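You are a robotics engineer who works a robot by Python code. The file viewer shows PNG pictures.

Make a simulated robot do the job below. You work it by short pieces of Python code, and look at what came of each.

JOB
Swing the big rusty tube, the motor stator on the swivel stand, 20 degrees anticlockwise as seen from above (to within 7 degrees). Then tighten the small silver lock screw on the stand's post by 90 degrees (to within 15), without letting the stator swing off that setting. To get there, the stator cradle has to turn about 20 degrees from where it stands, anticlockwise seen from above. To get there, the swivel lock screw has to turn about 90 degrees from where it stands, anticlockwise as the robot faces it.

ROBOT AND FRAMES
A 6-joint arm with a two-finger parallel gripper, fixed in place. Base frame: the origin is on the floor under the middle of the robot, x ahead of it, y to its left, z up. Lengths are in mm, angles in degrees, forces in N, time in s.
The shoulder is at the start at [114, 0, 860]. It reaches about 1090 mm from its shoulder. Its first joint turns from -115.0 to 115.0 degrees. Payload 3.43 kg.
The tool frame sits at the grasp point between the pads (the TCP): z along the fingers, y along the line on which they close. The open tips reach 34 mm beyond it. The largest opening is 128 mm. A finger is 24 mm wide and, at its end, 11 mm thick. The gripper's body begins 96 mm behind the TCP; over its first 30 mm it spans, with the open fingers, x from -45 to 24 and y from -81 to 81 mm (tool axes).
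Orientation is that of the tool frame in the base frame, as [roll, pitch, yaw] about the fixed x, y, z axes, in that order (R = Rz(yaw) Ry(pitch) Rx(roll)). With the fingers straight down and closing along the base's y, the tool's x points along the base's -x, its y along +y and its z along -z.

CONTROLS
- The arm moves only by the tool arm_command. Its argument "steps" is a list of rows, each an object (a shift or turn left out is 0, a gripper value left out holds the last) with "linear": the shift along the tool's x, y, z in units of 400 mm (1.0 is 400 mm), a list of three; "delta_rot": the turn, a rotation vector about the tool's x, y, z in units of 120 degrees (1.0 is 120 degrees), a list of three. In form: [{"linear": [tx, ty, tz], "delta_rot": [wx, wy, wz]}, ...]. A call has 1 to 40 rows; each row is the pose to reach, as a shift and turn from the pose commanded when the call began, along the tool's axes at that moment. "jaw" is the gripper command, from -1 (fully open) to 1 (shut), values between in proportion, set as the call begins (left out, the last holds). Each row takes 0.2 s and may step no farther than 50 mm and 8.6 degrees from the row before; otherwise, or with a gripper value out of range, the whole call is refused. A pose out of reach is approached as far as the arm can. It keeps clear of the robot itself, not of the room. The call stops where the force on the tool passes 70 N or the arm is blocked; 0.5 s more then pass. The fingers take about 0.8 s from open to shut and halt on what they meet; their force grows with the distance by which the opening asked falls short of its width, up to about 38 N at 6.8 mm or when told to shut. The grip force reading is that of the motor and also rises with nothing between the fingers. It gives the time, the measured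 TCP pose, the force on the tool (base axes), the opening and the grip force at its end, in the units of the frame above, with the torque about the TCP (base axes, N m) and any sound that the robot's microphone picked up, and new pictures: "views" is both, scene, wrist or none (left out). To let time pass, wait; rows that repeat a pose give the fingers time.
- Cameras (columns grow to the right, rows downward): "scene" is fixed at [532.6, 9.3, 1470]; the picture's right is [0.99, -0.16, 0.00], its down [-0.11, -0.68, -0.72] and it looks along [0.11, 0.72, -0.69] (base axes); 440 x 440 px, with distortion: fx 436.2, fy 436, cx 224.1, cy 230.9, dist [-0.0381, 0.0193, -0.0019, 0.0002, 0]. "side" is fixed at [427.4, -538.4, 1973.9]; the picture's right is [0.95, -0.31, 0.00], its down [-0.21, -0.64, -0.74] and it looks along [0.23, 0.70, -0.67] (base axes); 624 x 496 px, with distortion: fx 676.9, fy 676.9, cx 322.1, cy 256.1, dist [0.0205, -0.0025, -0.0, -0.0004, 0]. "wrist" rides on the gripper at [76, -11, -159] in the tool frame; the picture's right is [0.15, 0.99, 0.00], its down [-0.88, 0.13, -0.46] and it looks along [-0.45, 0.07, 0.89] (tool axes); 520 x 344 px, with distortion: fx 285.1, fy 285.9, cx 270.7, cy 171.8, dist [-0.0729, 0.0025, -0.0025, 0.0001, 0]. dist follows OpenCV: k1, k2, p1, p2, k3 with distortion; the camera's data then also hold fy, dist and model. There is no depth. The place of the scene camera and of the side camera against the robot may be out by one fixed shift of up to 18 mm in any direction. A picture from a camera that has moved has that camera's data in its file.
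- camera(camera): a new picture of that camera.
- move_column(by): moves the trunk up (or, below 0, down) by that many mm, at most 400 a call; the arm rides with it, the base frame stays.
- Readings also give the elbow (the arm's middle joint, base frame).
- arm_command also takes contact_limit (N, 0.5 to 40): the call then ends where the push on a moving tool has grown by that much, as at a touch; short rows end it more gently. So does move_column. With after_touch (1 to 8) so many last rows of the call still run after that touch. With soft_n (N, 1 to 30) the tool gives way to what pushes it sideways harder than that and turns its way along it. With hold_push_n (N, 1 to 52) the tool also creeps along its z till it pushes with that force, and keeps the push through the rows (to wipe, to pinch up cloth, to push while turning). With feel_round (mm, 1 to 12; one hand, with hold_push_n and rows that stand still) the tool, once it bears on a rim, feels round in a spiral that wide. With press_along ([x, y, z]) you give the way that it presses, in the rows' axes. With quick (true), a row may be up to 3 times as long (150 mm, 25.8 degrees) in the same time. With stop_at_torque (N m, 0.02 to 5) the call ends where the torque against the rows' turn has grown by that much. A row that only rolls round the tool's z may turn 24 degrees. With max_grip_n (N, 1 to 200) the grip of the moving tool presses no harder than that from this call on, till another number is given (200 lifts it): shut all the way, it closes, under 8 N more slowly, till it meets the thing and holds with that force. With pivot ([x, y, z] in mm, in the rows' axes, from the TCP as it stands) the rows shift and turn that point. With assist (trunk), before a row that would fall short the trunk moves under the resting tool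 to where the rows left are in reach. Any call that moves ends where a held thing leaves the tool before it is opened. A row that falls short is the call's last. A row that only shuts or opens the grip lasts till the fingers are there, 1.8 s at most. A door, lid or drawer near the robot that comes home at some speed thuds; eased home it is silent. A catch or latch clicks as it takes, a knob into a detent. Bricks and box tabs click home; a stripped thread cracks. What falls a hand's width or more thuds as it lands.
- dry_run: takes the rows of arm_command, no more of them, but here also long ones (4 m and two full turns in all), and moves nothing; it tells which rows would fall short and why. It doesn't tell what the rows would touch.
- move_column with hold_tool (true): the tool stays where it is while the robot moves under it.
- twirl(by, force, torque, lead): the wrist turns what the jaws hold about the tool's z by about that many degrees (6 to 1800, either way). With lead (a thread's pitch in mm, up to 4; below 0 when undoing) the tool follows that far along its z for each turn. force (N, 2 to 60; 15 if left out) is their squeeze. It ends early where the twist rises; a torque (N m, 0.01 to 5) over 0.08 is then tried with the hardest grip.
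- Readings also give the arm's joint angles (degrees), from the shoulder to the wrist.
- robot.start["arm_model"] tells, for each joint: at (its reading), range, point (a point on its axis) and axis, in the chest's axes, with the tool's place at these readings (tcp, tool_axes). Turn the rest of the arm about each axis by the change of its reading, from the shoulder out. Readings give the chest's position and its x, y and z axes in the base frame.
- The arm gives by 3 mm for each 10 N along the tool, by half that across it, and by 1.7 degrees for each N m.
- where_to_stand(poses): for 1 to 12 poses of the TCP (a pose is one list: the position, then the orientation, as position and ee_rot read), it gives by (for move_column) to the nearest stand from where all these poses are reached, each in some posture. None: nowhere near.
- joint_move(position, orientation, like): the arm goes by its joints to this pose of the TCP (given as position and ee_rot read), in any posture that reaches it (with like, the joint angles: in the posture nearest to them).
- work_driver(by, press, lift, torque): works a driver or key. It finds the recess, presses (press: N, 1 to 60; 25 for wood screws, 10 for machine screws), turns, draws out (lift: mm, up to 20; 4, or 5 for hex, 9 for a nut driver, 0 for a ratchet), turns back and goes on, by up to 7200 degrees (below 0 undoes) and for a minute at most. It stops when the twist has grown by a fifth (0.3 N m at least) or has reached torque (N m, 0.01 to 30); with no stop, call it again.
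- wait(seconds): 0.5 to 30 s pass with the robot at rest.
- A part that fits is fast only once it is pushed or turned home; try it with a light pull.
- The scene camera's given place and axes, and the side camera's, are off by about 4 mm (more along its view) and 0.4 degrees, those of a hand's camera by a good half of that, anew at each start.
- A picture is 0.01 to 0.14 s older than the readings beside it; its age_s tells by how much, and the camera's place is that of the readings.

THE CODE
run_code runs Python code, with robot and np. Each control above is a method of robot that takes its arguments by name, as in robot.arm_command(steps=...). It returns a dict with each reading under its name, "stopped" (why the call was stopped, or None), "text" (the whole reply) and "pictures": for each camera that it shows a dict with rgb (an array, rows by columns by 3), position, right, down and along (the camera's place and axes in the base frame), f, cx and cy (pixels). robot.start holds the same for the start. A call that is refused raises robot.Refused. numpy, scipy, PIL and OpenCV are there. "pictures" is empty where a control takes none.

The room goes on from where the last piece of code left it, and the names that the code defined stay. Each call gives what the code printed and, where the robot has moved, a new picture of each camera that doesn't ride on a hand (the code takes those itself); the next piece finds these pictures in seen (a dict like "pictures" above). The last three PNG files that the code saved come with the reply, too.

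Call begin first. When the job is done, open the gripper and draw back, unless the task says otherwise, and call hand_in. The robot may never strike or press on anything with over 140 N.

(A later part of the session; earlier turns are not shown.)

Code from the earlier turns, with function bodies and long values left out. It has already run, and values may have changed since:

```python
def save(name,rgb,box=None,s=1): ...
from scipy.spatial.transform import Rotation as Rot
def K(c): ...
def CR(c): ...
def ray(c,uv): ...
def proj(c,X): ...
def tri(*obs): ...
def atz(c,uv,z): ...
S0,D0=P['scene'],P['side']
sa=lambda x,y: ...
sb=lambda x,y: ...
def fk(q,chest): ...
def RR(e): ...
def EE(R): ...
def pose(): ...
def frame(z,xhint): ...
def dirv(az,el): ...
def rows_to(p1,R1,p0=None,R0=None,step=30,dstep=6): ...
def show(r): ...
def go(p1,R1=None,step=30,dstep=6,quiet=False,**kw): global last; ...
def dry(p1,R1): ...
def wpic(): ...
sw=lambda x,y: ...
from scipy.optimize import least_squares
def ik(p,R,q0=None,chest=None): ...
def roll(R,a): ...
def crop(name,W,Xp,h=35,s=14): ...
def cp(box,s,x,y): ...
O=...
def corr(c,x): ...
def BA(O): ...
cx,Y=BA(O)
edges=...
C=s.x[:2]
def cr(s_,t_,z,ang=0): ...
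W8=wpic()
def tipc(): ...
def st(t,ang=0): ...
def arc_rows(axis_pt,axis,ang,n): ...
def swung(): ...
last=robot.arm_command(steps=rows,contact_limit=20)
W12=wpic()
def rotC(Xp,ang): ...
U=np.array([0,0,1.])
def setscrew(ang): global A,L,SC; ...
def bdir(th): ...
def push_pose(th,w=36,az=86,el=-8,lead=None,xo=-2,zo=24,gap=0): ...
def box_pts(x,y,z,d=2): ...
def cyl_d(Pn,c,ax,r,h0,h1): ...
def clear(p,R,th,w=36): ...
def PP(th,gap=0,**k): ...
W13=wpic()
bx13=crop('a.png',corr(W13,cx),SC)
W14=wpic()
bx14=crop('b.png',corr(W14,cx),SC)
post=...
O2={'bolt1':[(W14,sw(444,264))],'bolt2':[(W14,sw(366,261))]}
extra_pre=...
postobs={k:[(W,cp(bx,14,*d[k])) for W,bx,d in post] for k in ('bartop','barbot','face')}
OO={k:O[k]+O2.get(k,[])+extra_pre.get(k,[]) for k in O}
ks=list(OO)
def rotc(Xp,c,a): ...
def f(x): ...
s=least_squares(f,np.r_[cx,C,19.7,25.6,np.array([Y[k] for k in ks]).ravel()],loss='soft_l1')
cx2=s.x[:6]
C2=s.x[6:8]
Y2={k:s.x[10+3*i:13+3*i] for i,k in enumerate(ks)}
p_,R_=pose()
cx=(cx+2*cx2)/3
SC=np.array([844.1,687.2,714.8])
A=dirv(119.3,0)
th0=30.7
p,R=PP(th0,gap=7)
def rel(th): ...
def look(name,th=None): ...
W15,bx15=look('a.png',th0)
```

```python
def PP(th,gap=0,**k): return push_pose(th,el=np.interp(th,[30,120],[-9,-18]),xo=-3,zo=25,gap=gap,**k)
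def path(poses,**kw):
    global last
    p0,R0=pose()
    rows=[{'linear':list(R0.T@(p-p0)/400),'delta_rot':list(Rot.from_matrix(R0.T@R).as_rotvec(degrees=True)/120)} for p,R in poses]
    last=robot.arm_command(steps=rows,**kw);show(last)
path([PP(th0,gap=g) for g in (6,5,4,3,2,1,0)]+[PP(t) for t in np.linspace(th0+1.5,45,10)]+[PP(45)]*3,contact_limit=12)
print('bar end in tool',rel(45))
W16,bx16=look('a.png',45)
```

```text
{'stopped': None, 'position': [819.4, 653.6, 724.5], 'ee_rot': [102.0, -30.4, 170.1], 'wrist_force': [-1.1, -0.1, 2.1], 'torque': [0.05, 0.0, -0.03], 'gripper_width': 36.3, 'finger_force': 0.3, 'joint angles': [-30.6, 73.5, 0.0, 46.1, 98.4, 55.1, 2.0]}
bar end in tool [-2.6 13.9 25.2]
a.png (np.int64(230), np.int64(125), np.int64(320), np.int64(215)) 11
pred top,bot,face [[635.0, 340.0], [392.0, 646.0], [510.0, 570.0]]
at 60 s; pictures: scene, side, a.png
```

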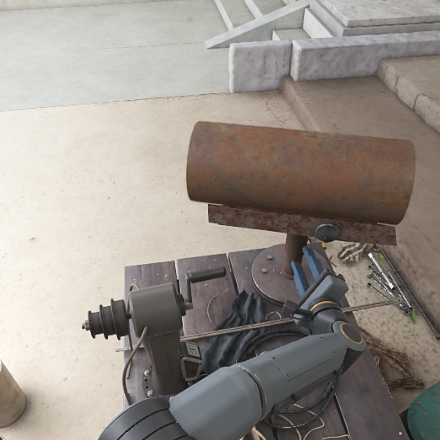

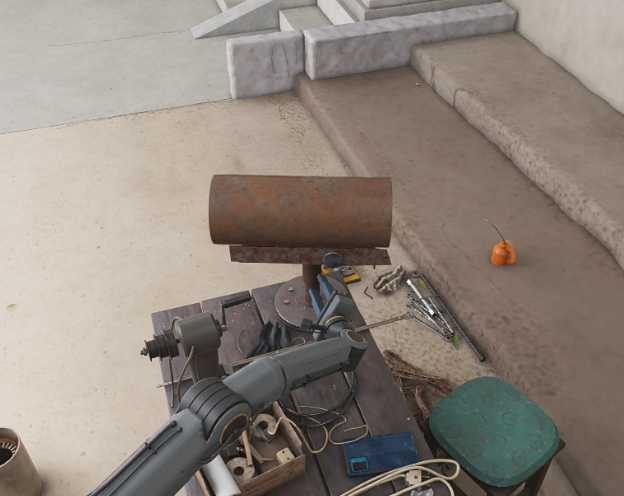

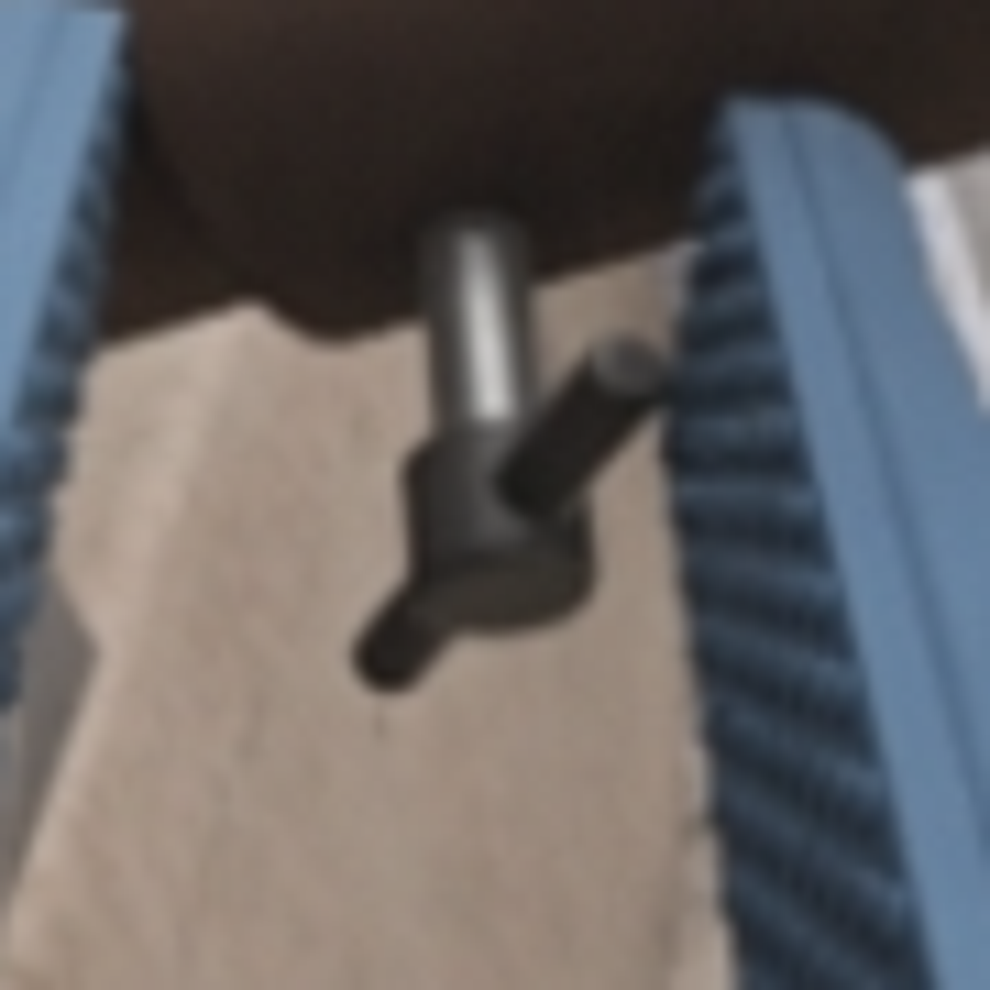

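```python
path([PP(t) for t in np.linspace(47,81,18)]+[PP(81)]*3,contact_limit=12)
print('bar end in tool',rel(81))
W17,bx17=look('a.png',81)
save('b.png',W17['rgb'],None,2)
```

```text
{'stopped': None, 'position': [821.9, 648.8, 708.7], 'ee_rot': [104.2, 9.7, 178.1], 'wrist_force': [-0.1, -0.3, 1.9], 'torque': [0.04, -0.03, 0.0], 'gripper_width': 36.3, 'finger_force': 1.0, 'joint angles': [-30.5, 73.6, 0.0, 45.6, 94.2, 53.2, -36.3]}
bar end in tool [-3.9 15.6 24.8]
a.png (np.int64(234), np.int64(126), np.int64(324), np.int64(216)) 11
pred top,bot,face [[609.0, 346.0], [406.0, 624.0], [474.0, 554.0]]
at 64 s; pictures: scene, side, a.png, b.png
```

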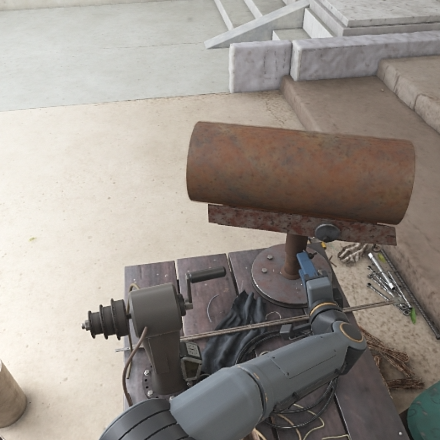

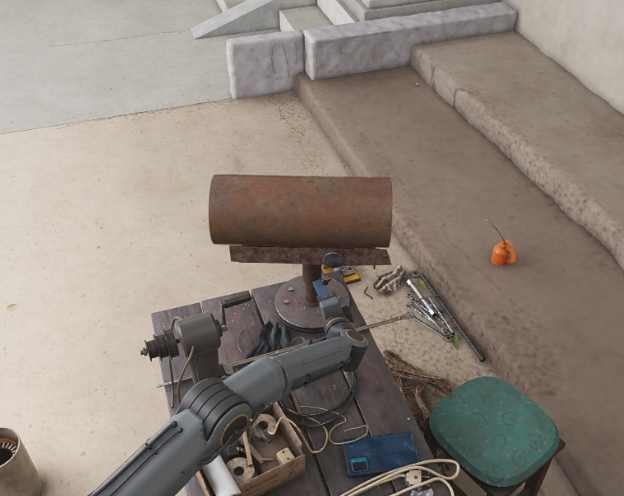

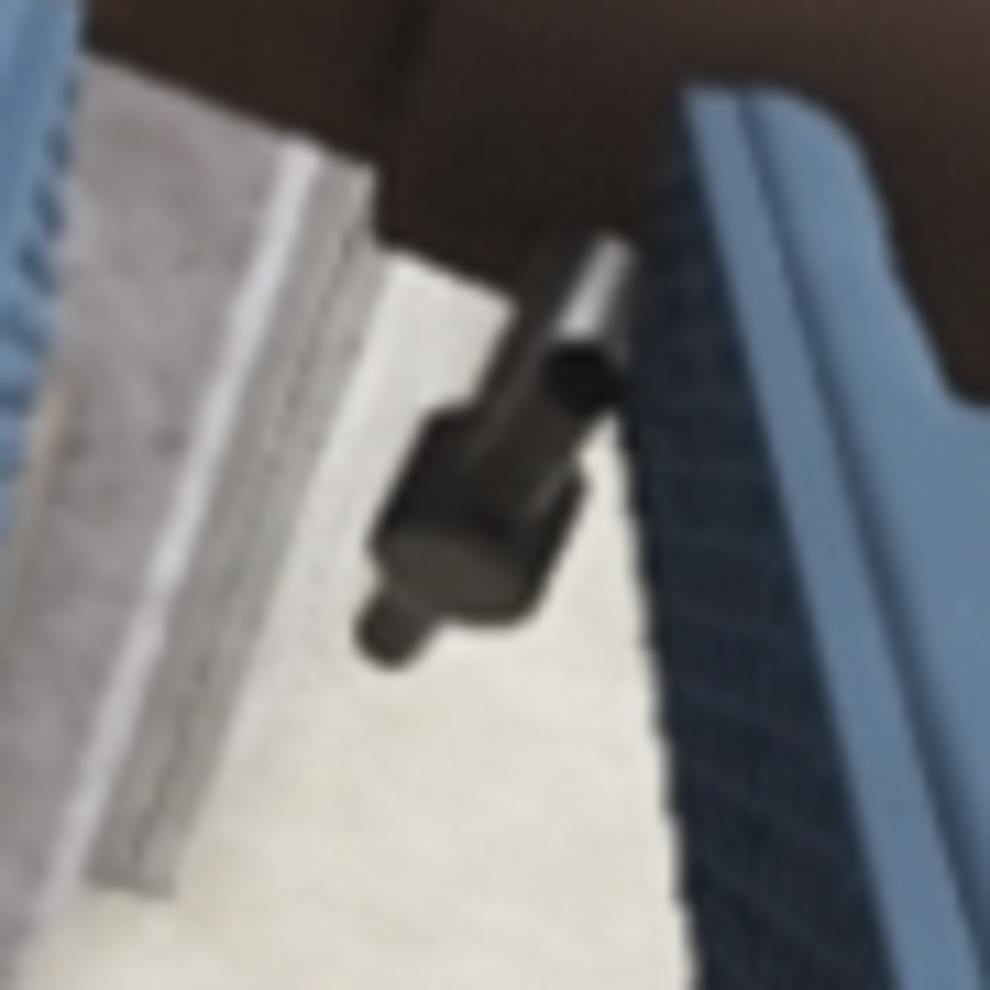

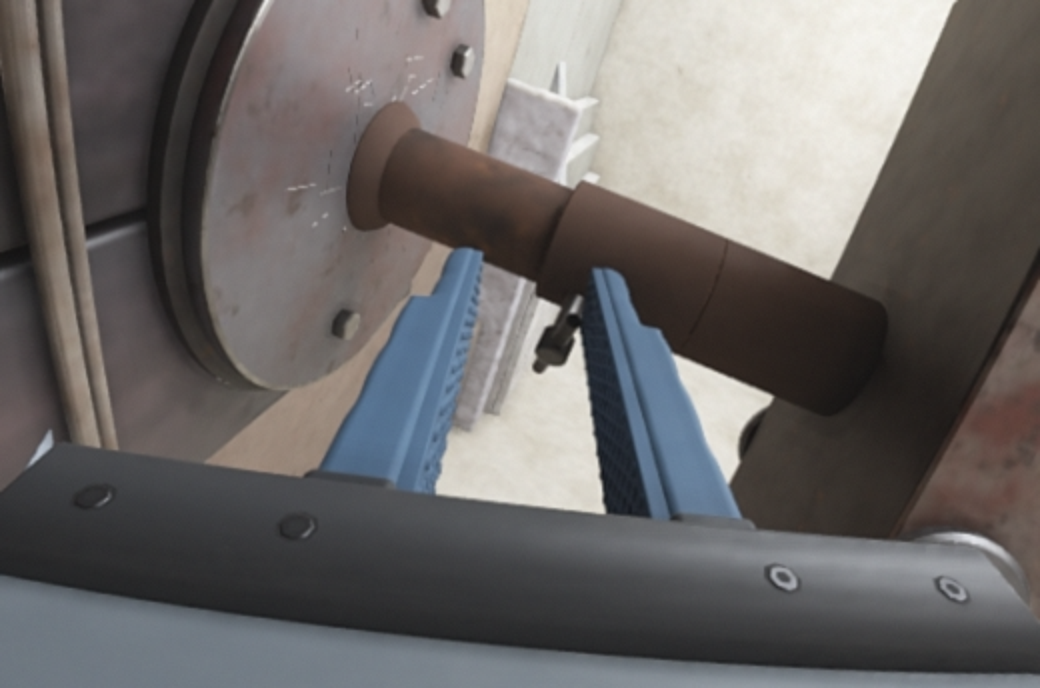

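```python
path([PP(t) for t in np.linspace(83,120,20)]+[PP(120)]*3,contact_limit=12)
print('bar end in tool',rel(120))
W18,bx18=look('a.png',120)
save('b.png',W18['rgb'],None,2)
```

```text
{'stopped': None, 'position': [834.9, 650.8, 699.5], 'ee_rot': [114.9, 43.3, -166.0], 'wrist_force': [-1.5, 0.2, 2.7], 'torque': [0.11, 0.01, 0.05], 'gripper_width': 36.5, 'finger_force': 2.0, 'joint angles': [-30.3, 76.4, 0.0, 38.5, 86.0, 52.2, -64.2]}
bar end in tool [-2.5 15.1 24. ]
a.png (np.int64(234), np.int64(131), np.int64(324), np.int64(221)) 11
pred top,bot,face [[596.0, 259.0], [425.0, 706.0], [462.0, 534.0]]
at 69 s; pictures: scene, side, a.png, b.png
```

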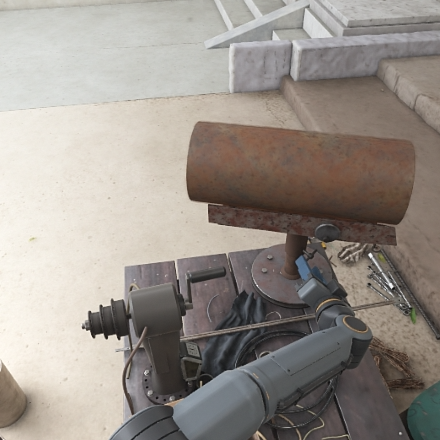

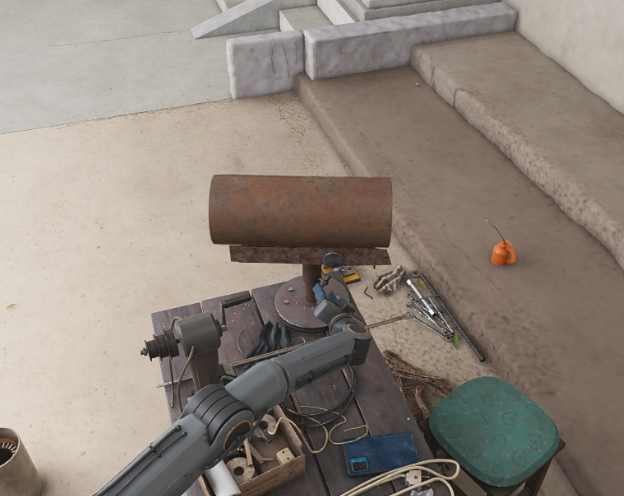

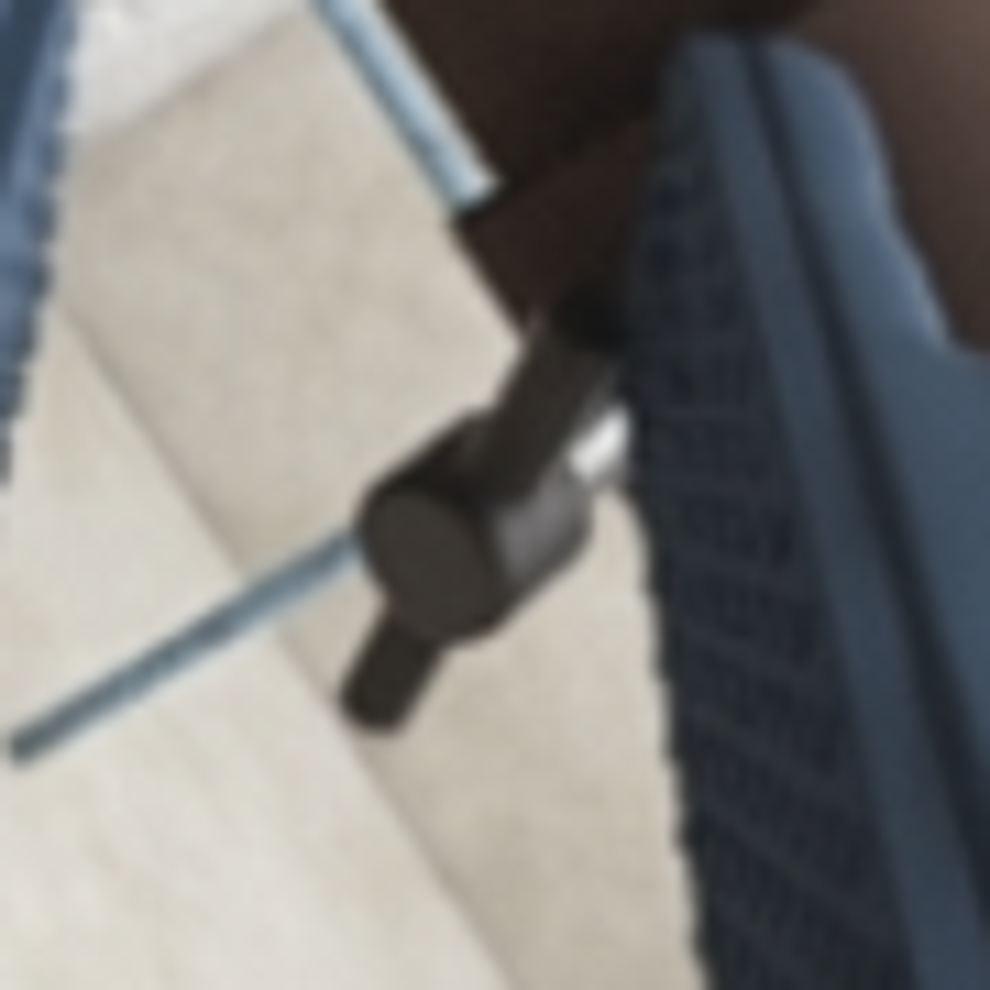

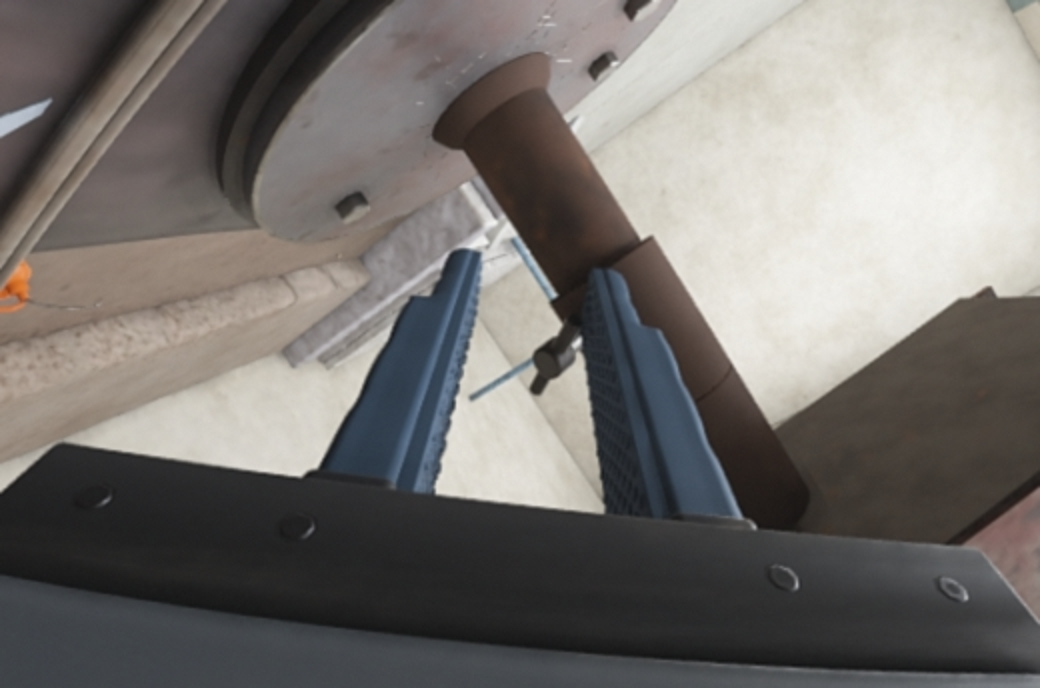

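```python
def fit_th(W,bx,s_,top,bot,th):
    c=corr(W,cx);t=np.array(cp(bx,s_,*top));b=np.array(cp(bx,s_,*bot))
    def f(x):
        return np.r_[proj(c,SC+x[1:4]+22*bdir(x[0]))[0]-t,proj(c,SC+x[1:4]-22*bdir(x[0]))[0]-b,x[1:4]*0.1]
    s=least_squares(f,[th,0,0,0]);return s.x.round(1),s.fun[:4].round(1)
print(fit_th(W14,bx14,14,(617,260),(377,672),30))
print(fit_th(W15,bx15,11,(645,350),(405,690),30))
print(fit_th(W16,bx16,11,(630,367),(388,660),45))
print(fit_th(W17,bx17,11,(583,375),(390,637),81))
print(fit_th(W18,bx18,11,(588,310),(372,712),120))
```

```text
(array([30.9,  0.5,  2.6, -0.6]), array([ 0. , -0.2, -0. ,  0.2]))
(array([30.7,  2.9,  0.8, -1.2]), array([-0. , -0.2, -0. ,  0.2]))
(array([44.6,  2.5,  1.7, -1.6]), array([ 0. , -0.2, -0. ,  0.2]))
(array([80.9,  3.8,  2.9, -1. ]), array([ 0.1, -0.3, -0.2,  0.3]))
(array([114.2,   2.9,  -0.4,   0.4]), array([ 0., -0., -0.,  0.]))
at 69 s; pictures: none, as the robot has not moved
```

```python
path([PP(t) for t in np.linspace(121,126,6)]+[PP(126)]*3,contact_limit=12)
print('bar end in tool',rel(126))
W19,bx19=look('a.png',121)
```

```text
{'stopped': None, 'position': [835.4, 650.2, 699.6], 'ee_rot': [117.3, 47.4, -163.3], 'wrist_force': [-3.2, 2.4, 5.1], 'torque': [0.13, 0.02, 0.06], 'gripper_width': 36.7, 'finger_force': 3.5, 'joint angles': [-30.3, 76.5, 0.0, 38.5, 86.0, 51.8, -68.8]}
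bar end in tool [-2.8 13.6 25.7]
a.png (np.int64(233), np.int64(133), np.int64(323), np.int64(223)) 11
pred top,bot,face [[607.0, 266.0], [402.0, 702.0], [454.0, 532.0]]
at 71 s; pictures: scene, side, a.png
```

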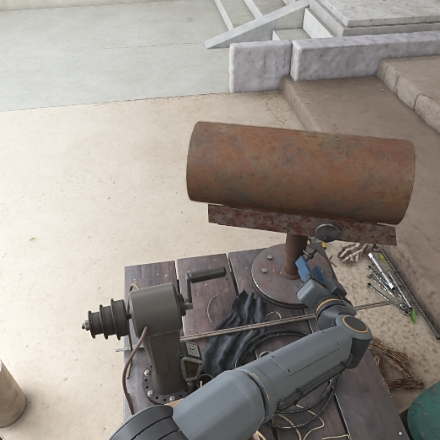

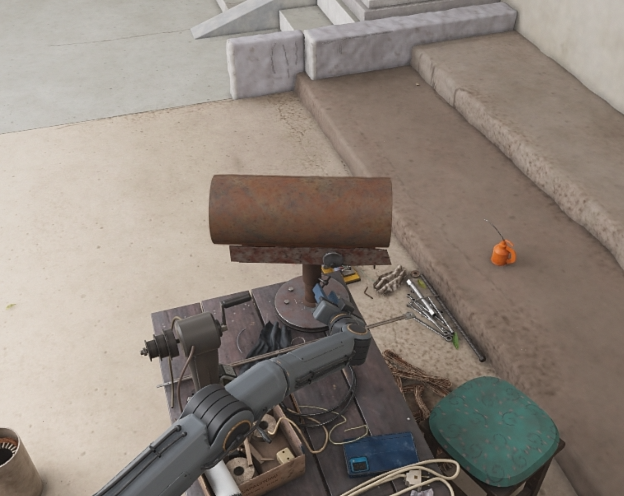

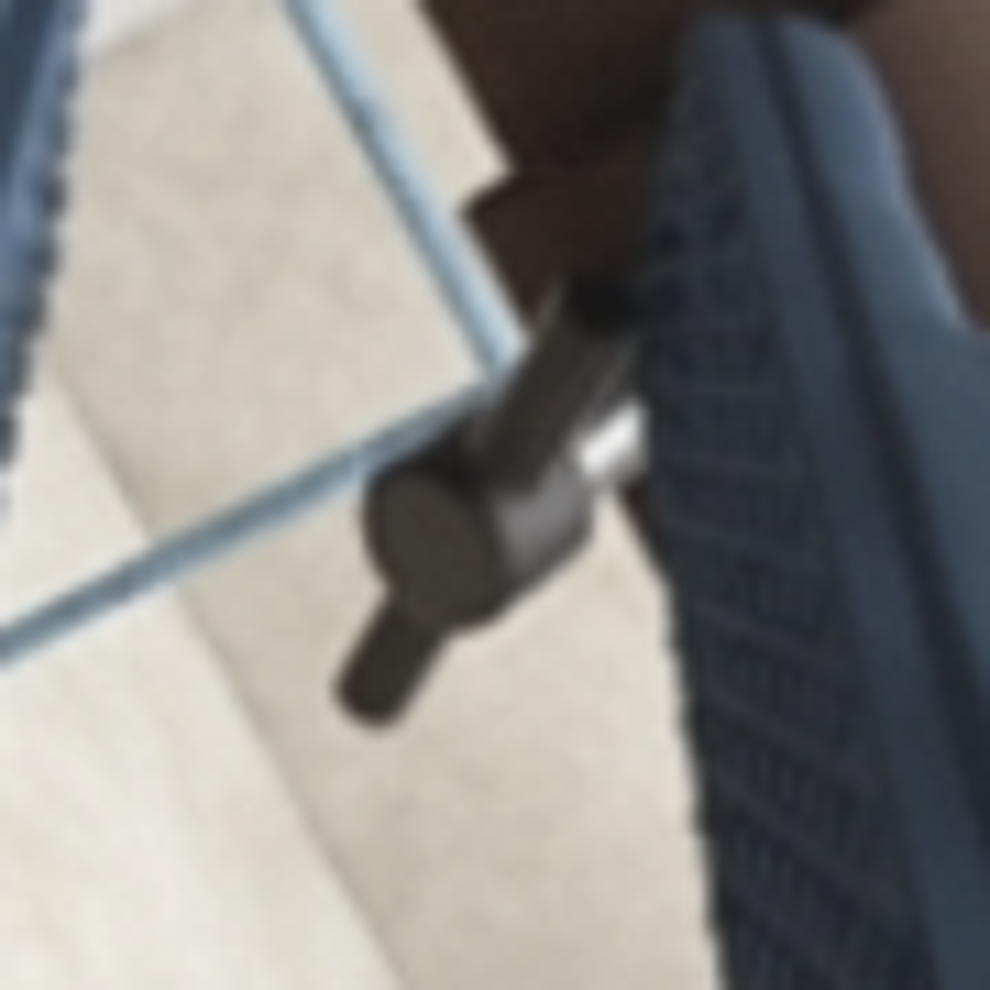

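```python
print(fit_th(W19,bx19,11,(600,297),(370,700),120))
last=robot.wait(seconds=1);show(last)
```

```text
(array([117.3,   2.1,   1.1,   0.3]), array([ 0.1, -0.1, -0.1,  0.1]))
{'stopped': None, 'position': [835.4, 650.2, 699.5], 'ee_rot': [117.3, 47.5, -163.3], 'wrist_force': [-4.6, 2.6, 4.3], 'torque': [0.12, 0.02, 0.08], 'gripper_width': 36.7, 'finger_force': 2.7, 'joint angles': [-30.3, 76.5, 0.0, 38.5, 86.1, 51.8, -68.8]}
at 72 s; pictures: scene, side
```

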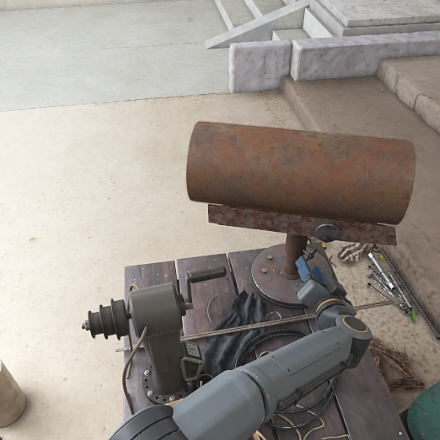

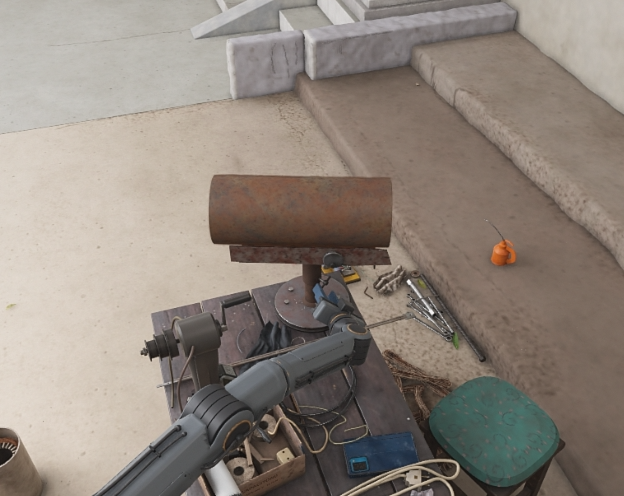

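```python
p,R=pose()
go(p+6*R[:,1],R,step=1.5,contact_limit=10)
p,R=pose()
go(p-30*R[:,2],R,step=4,contact_limit=4)
W20,bx20=look('a.png',118)
p,R=pose()
go(p-60*R[:,2]+[0,0,15],R,step=10)
go([850,570,765],frame(dirv(92,-6),bdir(60)),step=10)
go([865,585,750],frame(dirv(95,-3),bdir(-10)),step=10)
W21,bx21=look('b.png',118)
save('c.png',W21['rgb'],None,2.5)
```

```text
{'stopped': None, 'position': [830.9, 651.5, 701.9], 'ee_rot': [117.6, 47.2, -163.3], 'wrist_force': [-0.1, -0.4, -0.5], 'torque': [0.0, -0.01, -0.01], 'gripper_width': 35.9, 'finger_force': 0.2, 'joint angles': [-30.6, 75.5, 0.0, 40.2, 86.5, 51.3, -69.4]}
{'stopped': None, 'position': [830.4, 621.4, 711.5], 'ee_rot': [117.6, 47.2, -163.3], 'wrist_force': [0.4, -0.4, 0.5], 'torque': [0.0, 0.02, -0.03], 'gripper_width': 35.9, 'finger_force': 0.0, 'joint angles': [-28.8, 70.7, 0.0, 48.4, 88.5, 52.7, -73.9]}
a.png (np.int64(226), np.int64(115), np.int64(316), np.int64(205)) 11
pred top,bot,face [[609.0, 294.0], [414.0, 690.0], [465.0, 531.0]]
{'stopped': None, 'position': [825.2, 566.6, 746.0], 'ee_rot': [117.6, 47.2, -163.3], 'wrist_force': [-0.2, 0.6, 0.3], 'torque': [0.01, 0.04, 0.03], 'gripper_width': 35.9, 'finger_force': 0.1, 'joint angles': [-25.4, 62.5, 0.0, 60.2, 89.3, 55.6, -78.4]}
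{'stopped': None, 'position': [849.8, 567.7, 763.9], 'ee_rot': [96.6, -30.4, 178.8], 'wrist_force': [0.2, -0.2, 0.2], 'torque': [0.01, -0.03, -0.01], 'gripper_width': 35.9, 'finger_force': 0.0, 'joint angles': [-23.1, 74.0, 0.0, 41.8, 94.0, 68.7, 5.1]}
{'stopped': None, 'position': [861.2, 585.0, 751.4], 'ee_rot': [-118.4, -82.8, 33.0], 'wrist_force': [-0.8, 0.4, -0.4], 'torque': [0.0, 0.0, 0.0], 'gripper_width': 35.9, 'finger_force': 0.1, 'joint angles': [-23.5, 90.9, 0.0, 11.2, 90.6, 70.9, 84.7]}
b.png (np.int64(212), np.int64(101), np.int64(302), np.int64(191)) 11
pred top,bot,face [[293.0, 642.0], [697.0, 369.0], [518.0, 528.0]]
at 83 s; pictures: scene, side, a.png, b.png, c.png
```

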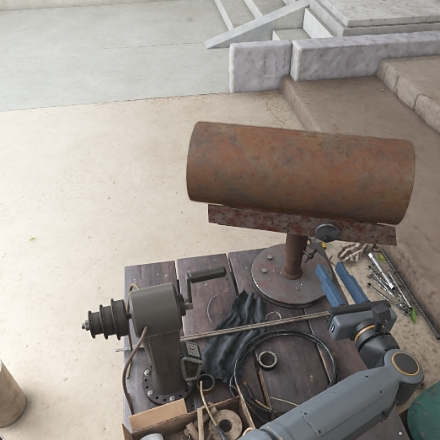

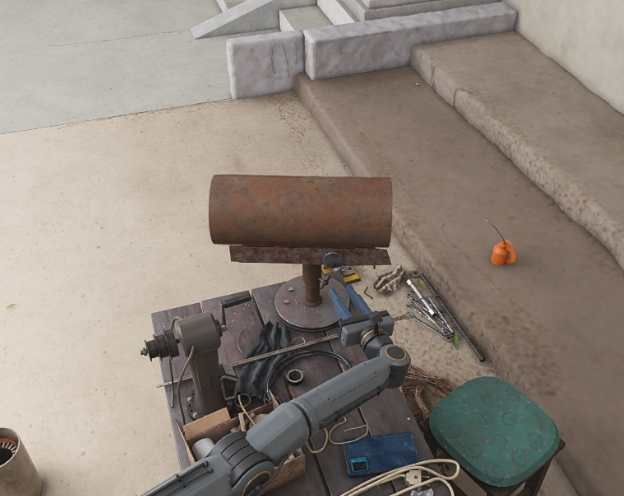

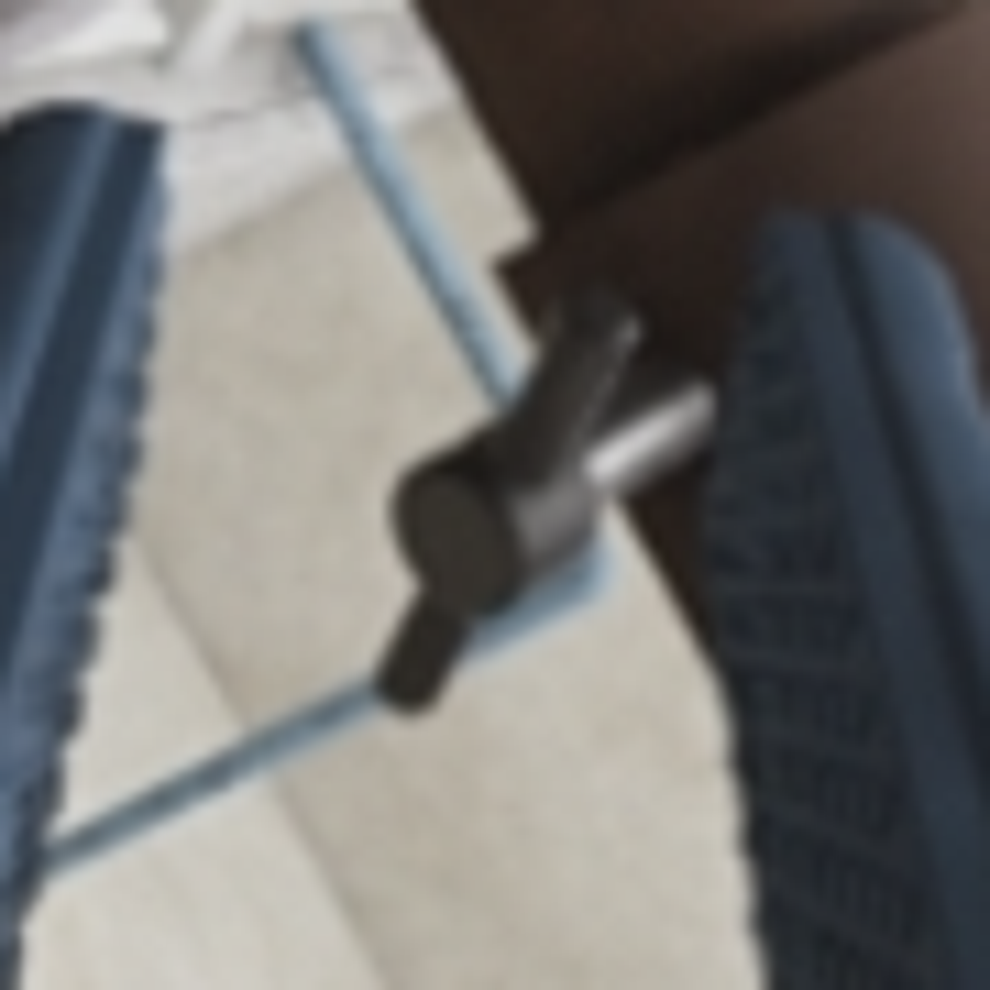

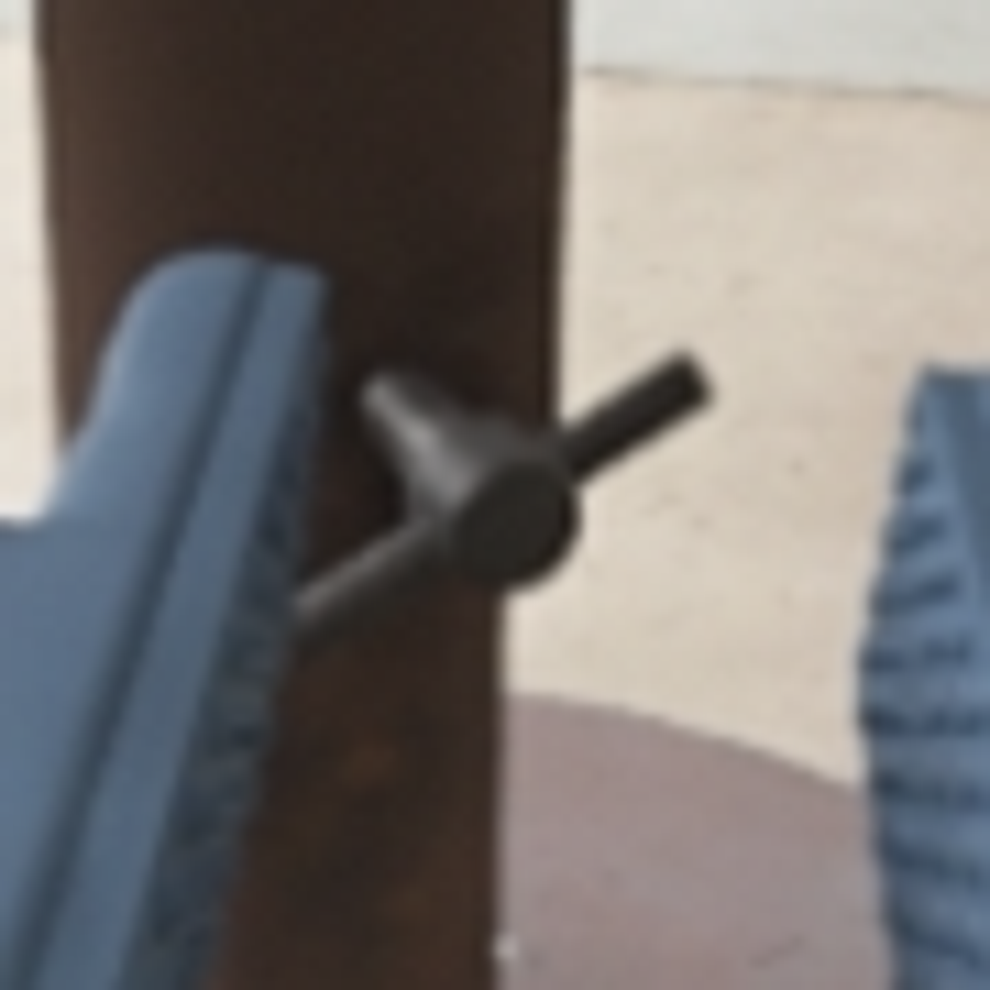

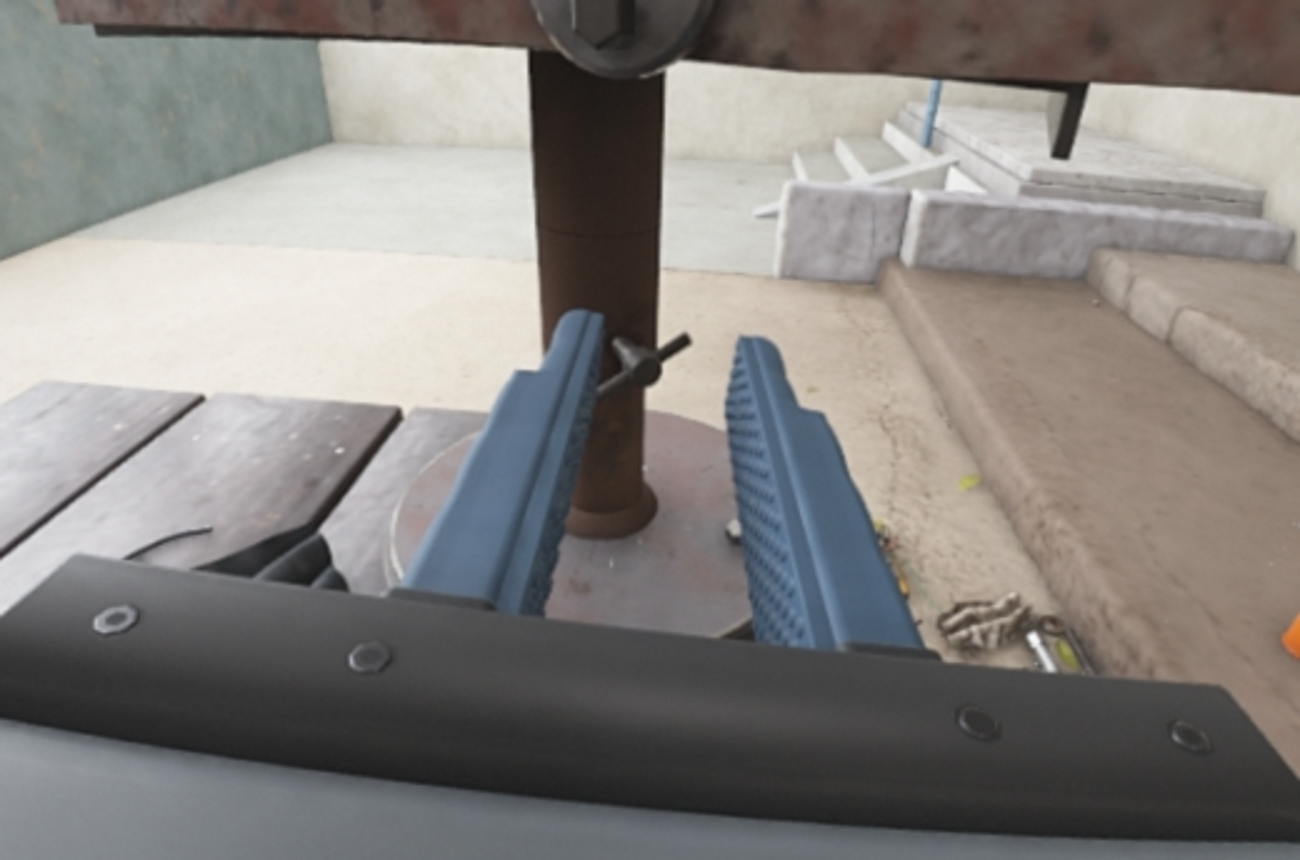

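```python
print(last['elbow'])
print(fit_th(W20,bx20,11,(600,318),(405,700),118), fit_th(W21,bx21,11,(292,632),(697,375),118))
go([815,490,810],frame(dirv(85,-6),U),step=15)
go([760,400,920],frame(dirv(78,-10),U),step=20,jaw=-1.0)
W22=wpic();save('c.png',W22['rgb'],None,2.5)
go([660,300,1150],frame(dirv(65,-25),U),step=25)
last=robot.wait(seconds=2)
S2=robot.camera(camera='scene')['pictures']['scene'];D2=robot.camera(camera='side')['pictures']['side']
save('a.png',np.hstack([D0['rgb'],D2['rgb']]),None,1.5)
save('b.png',S2['rgb'],(170,80,440,350),4)
```

```text
[496.7, 167.1, 816.6]
(array([117.3,   1.9,   2.2,   0.9]), array([ 0.1, -0.1, -0.1,  0.1])) (array([116. ,  -0.2,   2.1,  -0.8]), array([-0.1,  0.1,  0.1, -0.1]))
{'stopped': None, 'position': [815.1, 488.9, 809.8], 'ee_rot': [179.3, -84.3, 85.6], 'wrist_force': [0.2, 0.6, 0.3], 'torque': [0.01, 0.01, 0.02], 'gripper_width': 35.9, 'finger_force': 0.1, 'joint angles': [-19.5, 54.8, 0.0, 74.0, 101.5, 67.3, 50.0]}
{'stopped': None, 'position': [760.9, 400.4, 919.2], 'ee_rot': [180.0, -79.8, 78.1], 'wrist_force': [-0.6, -0.5, -0.4], 'torque': [-0.01, -0.01, -0.01], 'gripper_width': 127.8, 'finger_force': 0.0, 'joint angles': [-15.0, 32.3, 0.0, 95.8, 99.0, 62.6, 52.1]}
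{'stopped': None, 'position': [660.8, 301.1, 1150.7], 'ee_rot': [-179.8, -65.1, 64.9], 'wrist_force': [-0.5, 0.5, 0.7], 'torque': [0.0, -0.02, 0.0], 'gripper_width': 127.8, 'finger_force': 0.0, 'joint angles': [-11.8, -0.3, 0.0, 98.7, 65.1, 53.3, 98.4]}
at 92 s; pictures: scene, side, c.png, a.png, b.png
```

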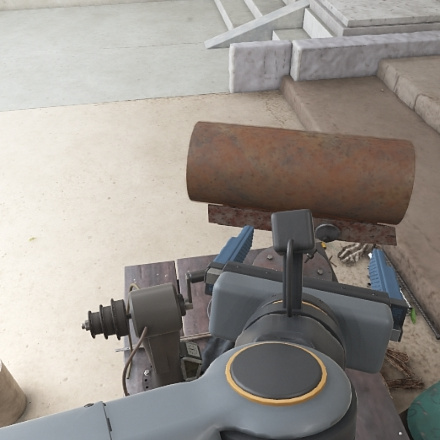

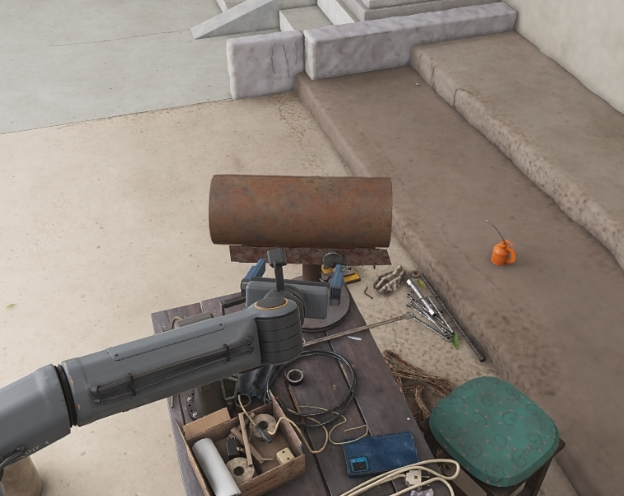

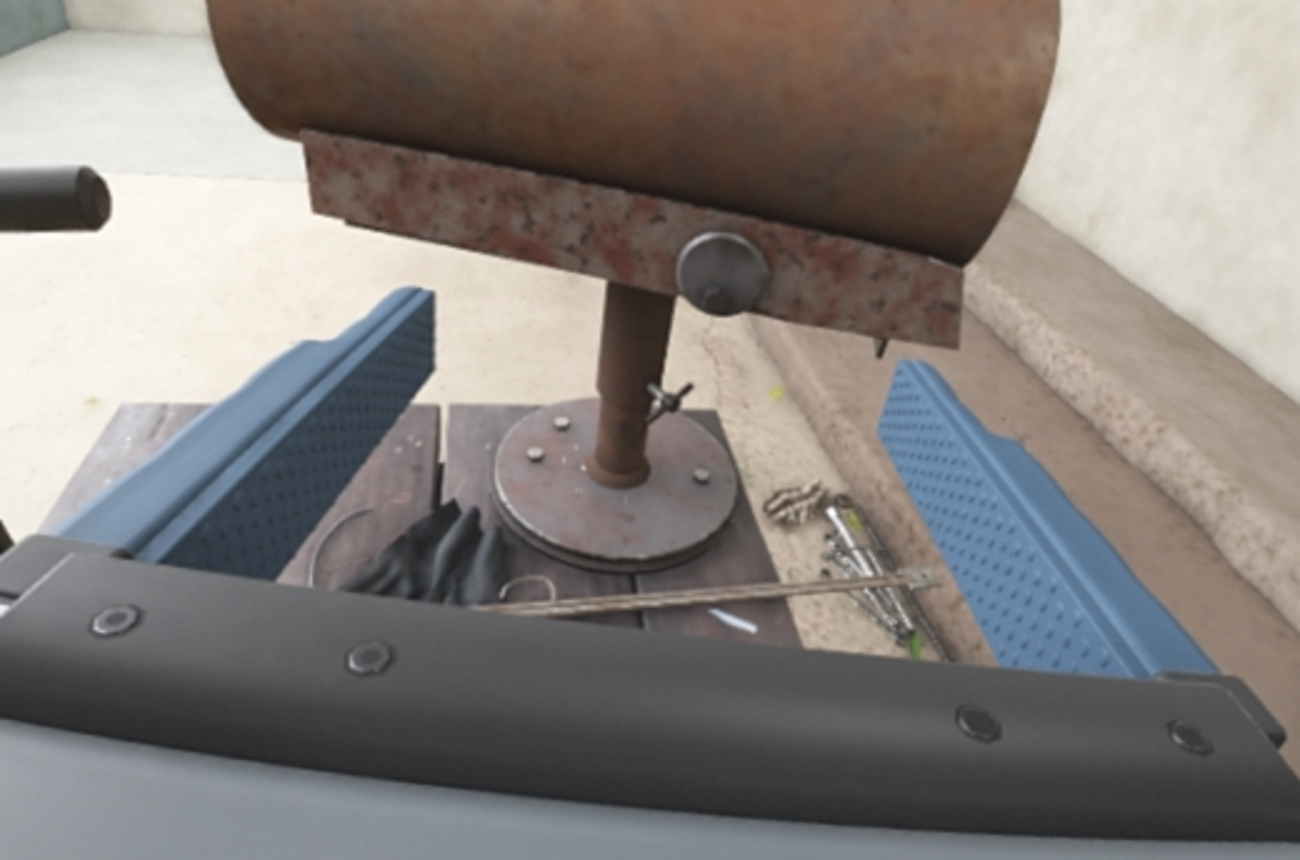

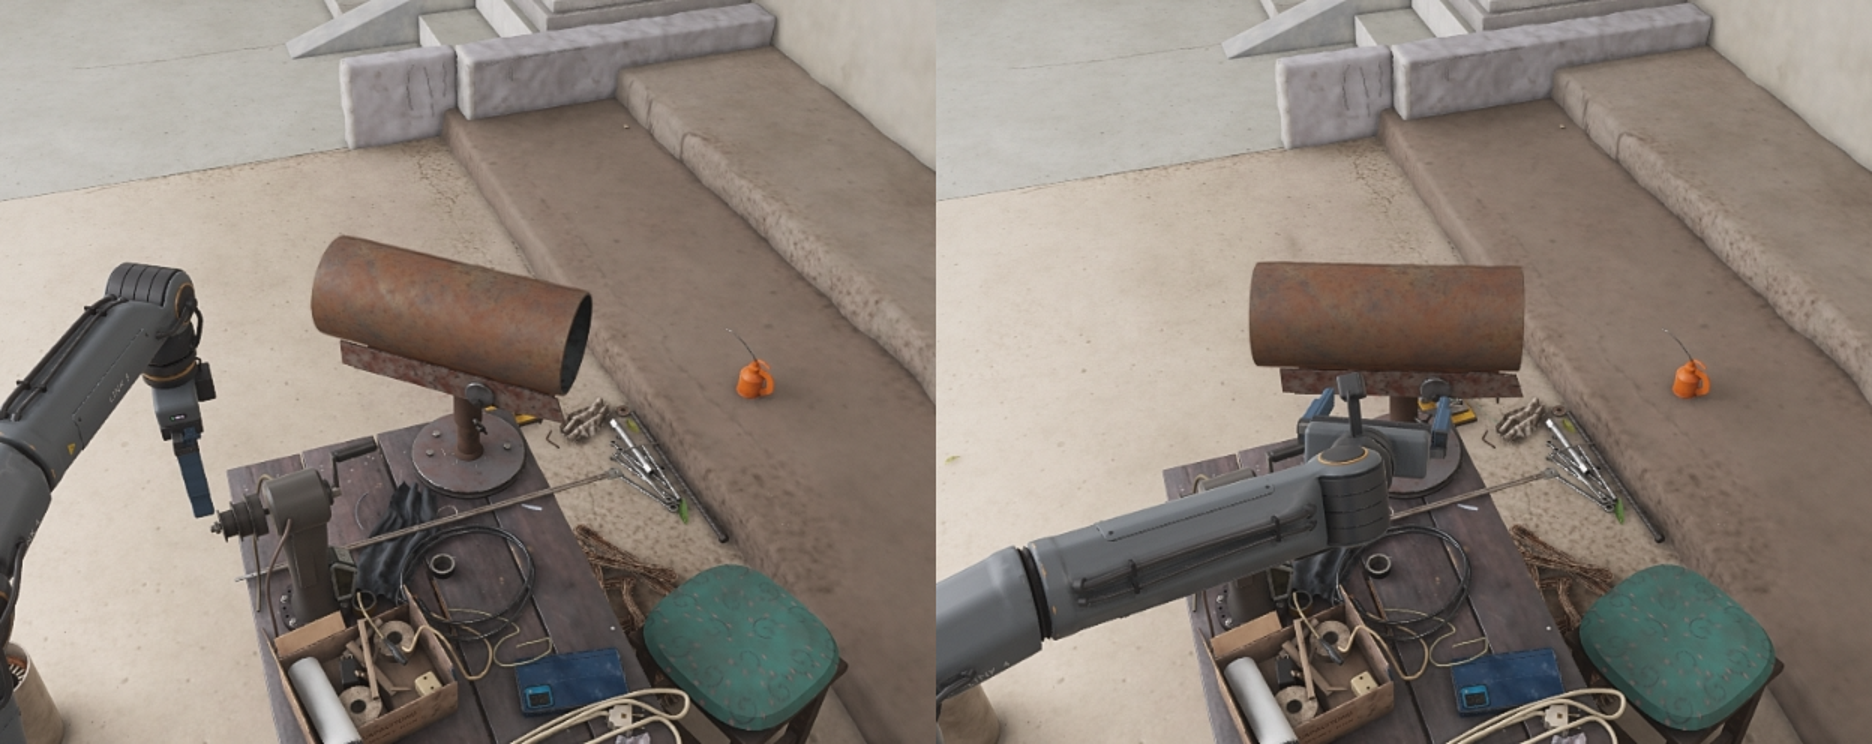

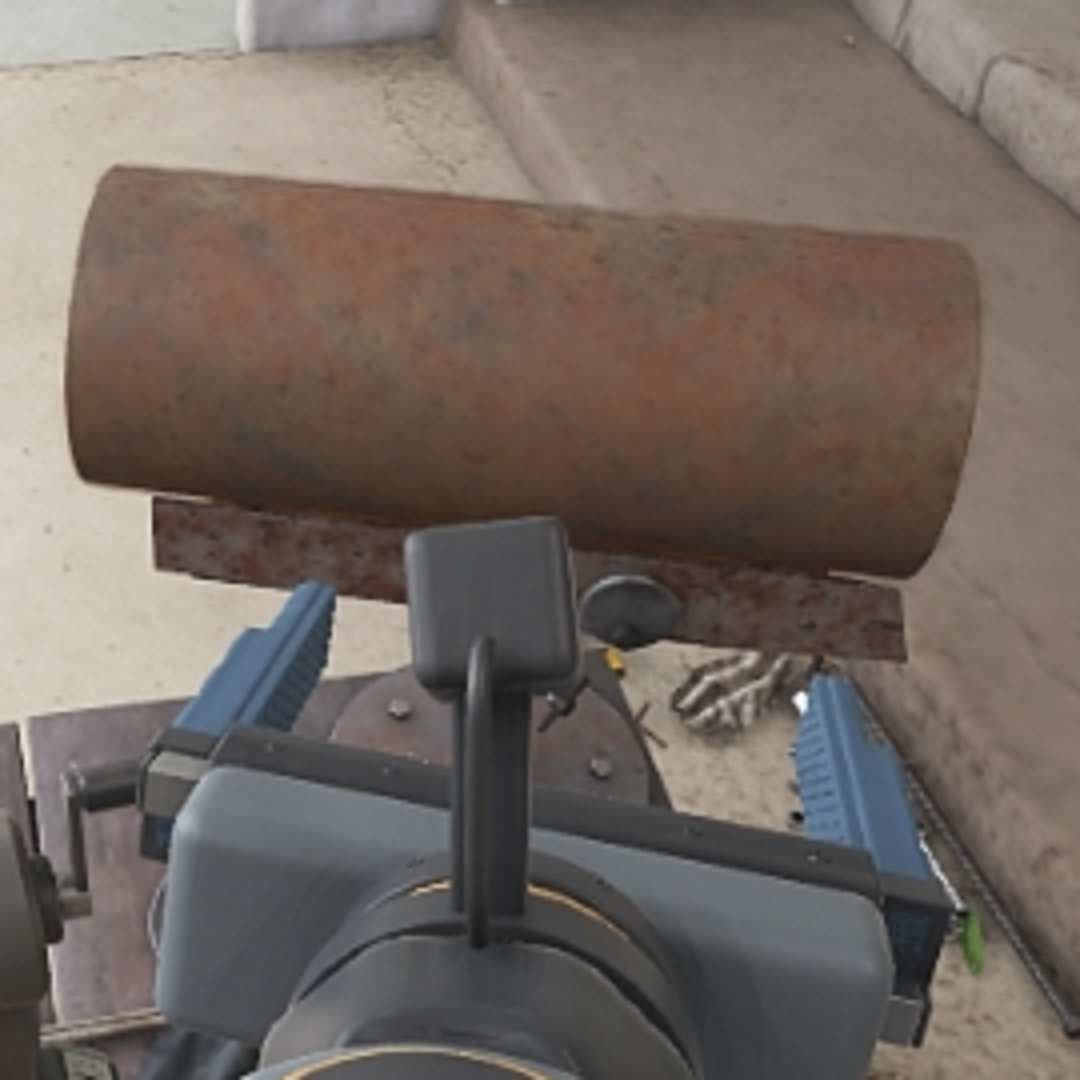

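Request:
hand_in()

```text
Handed in.
```

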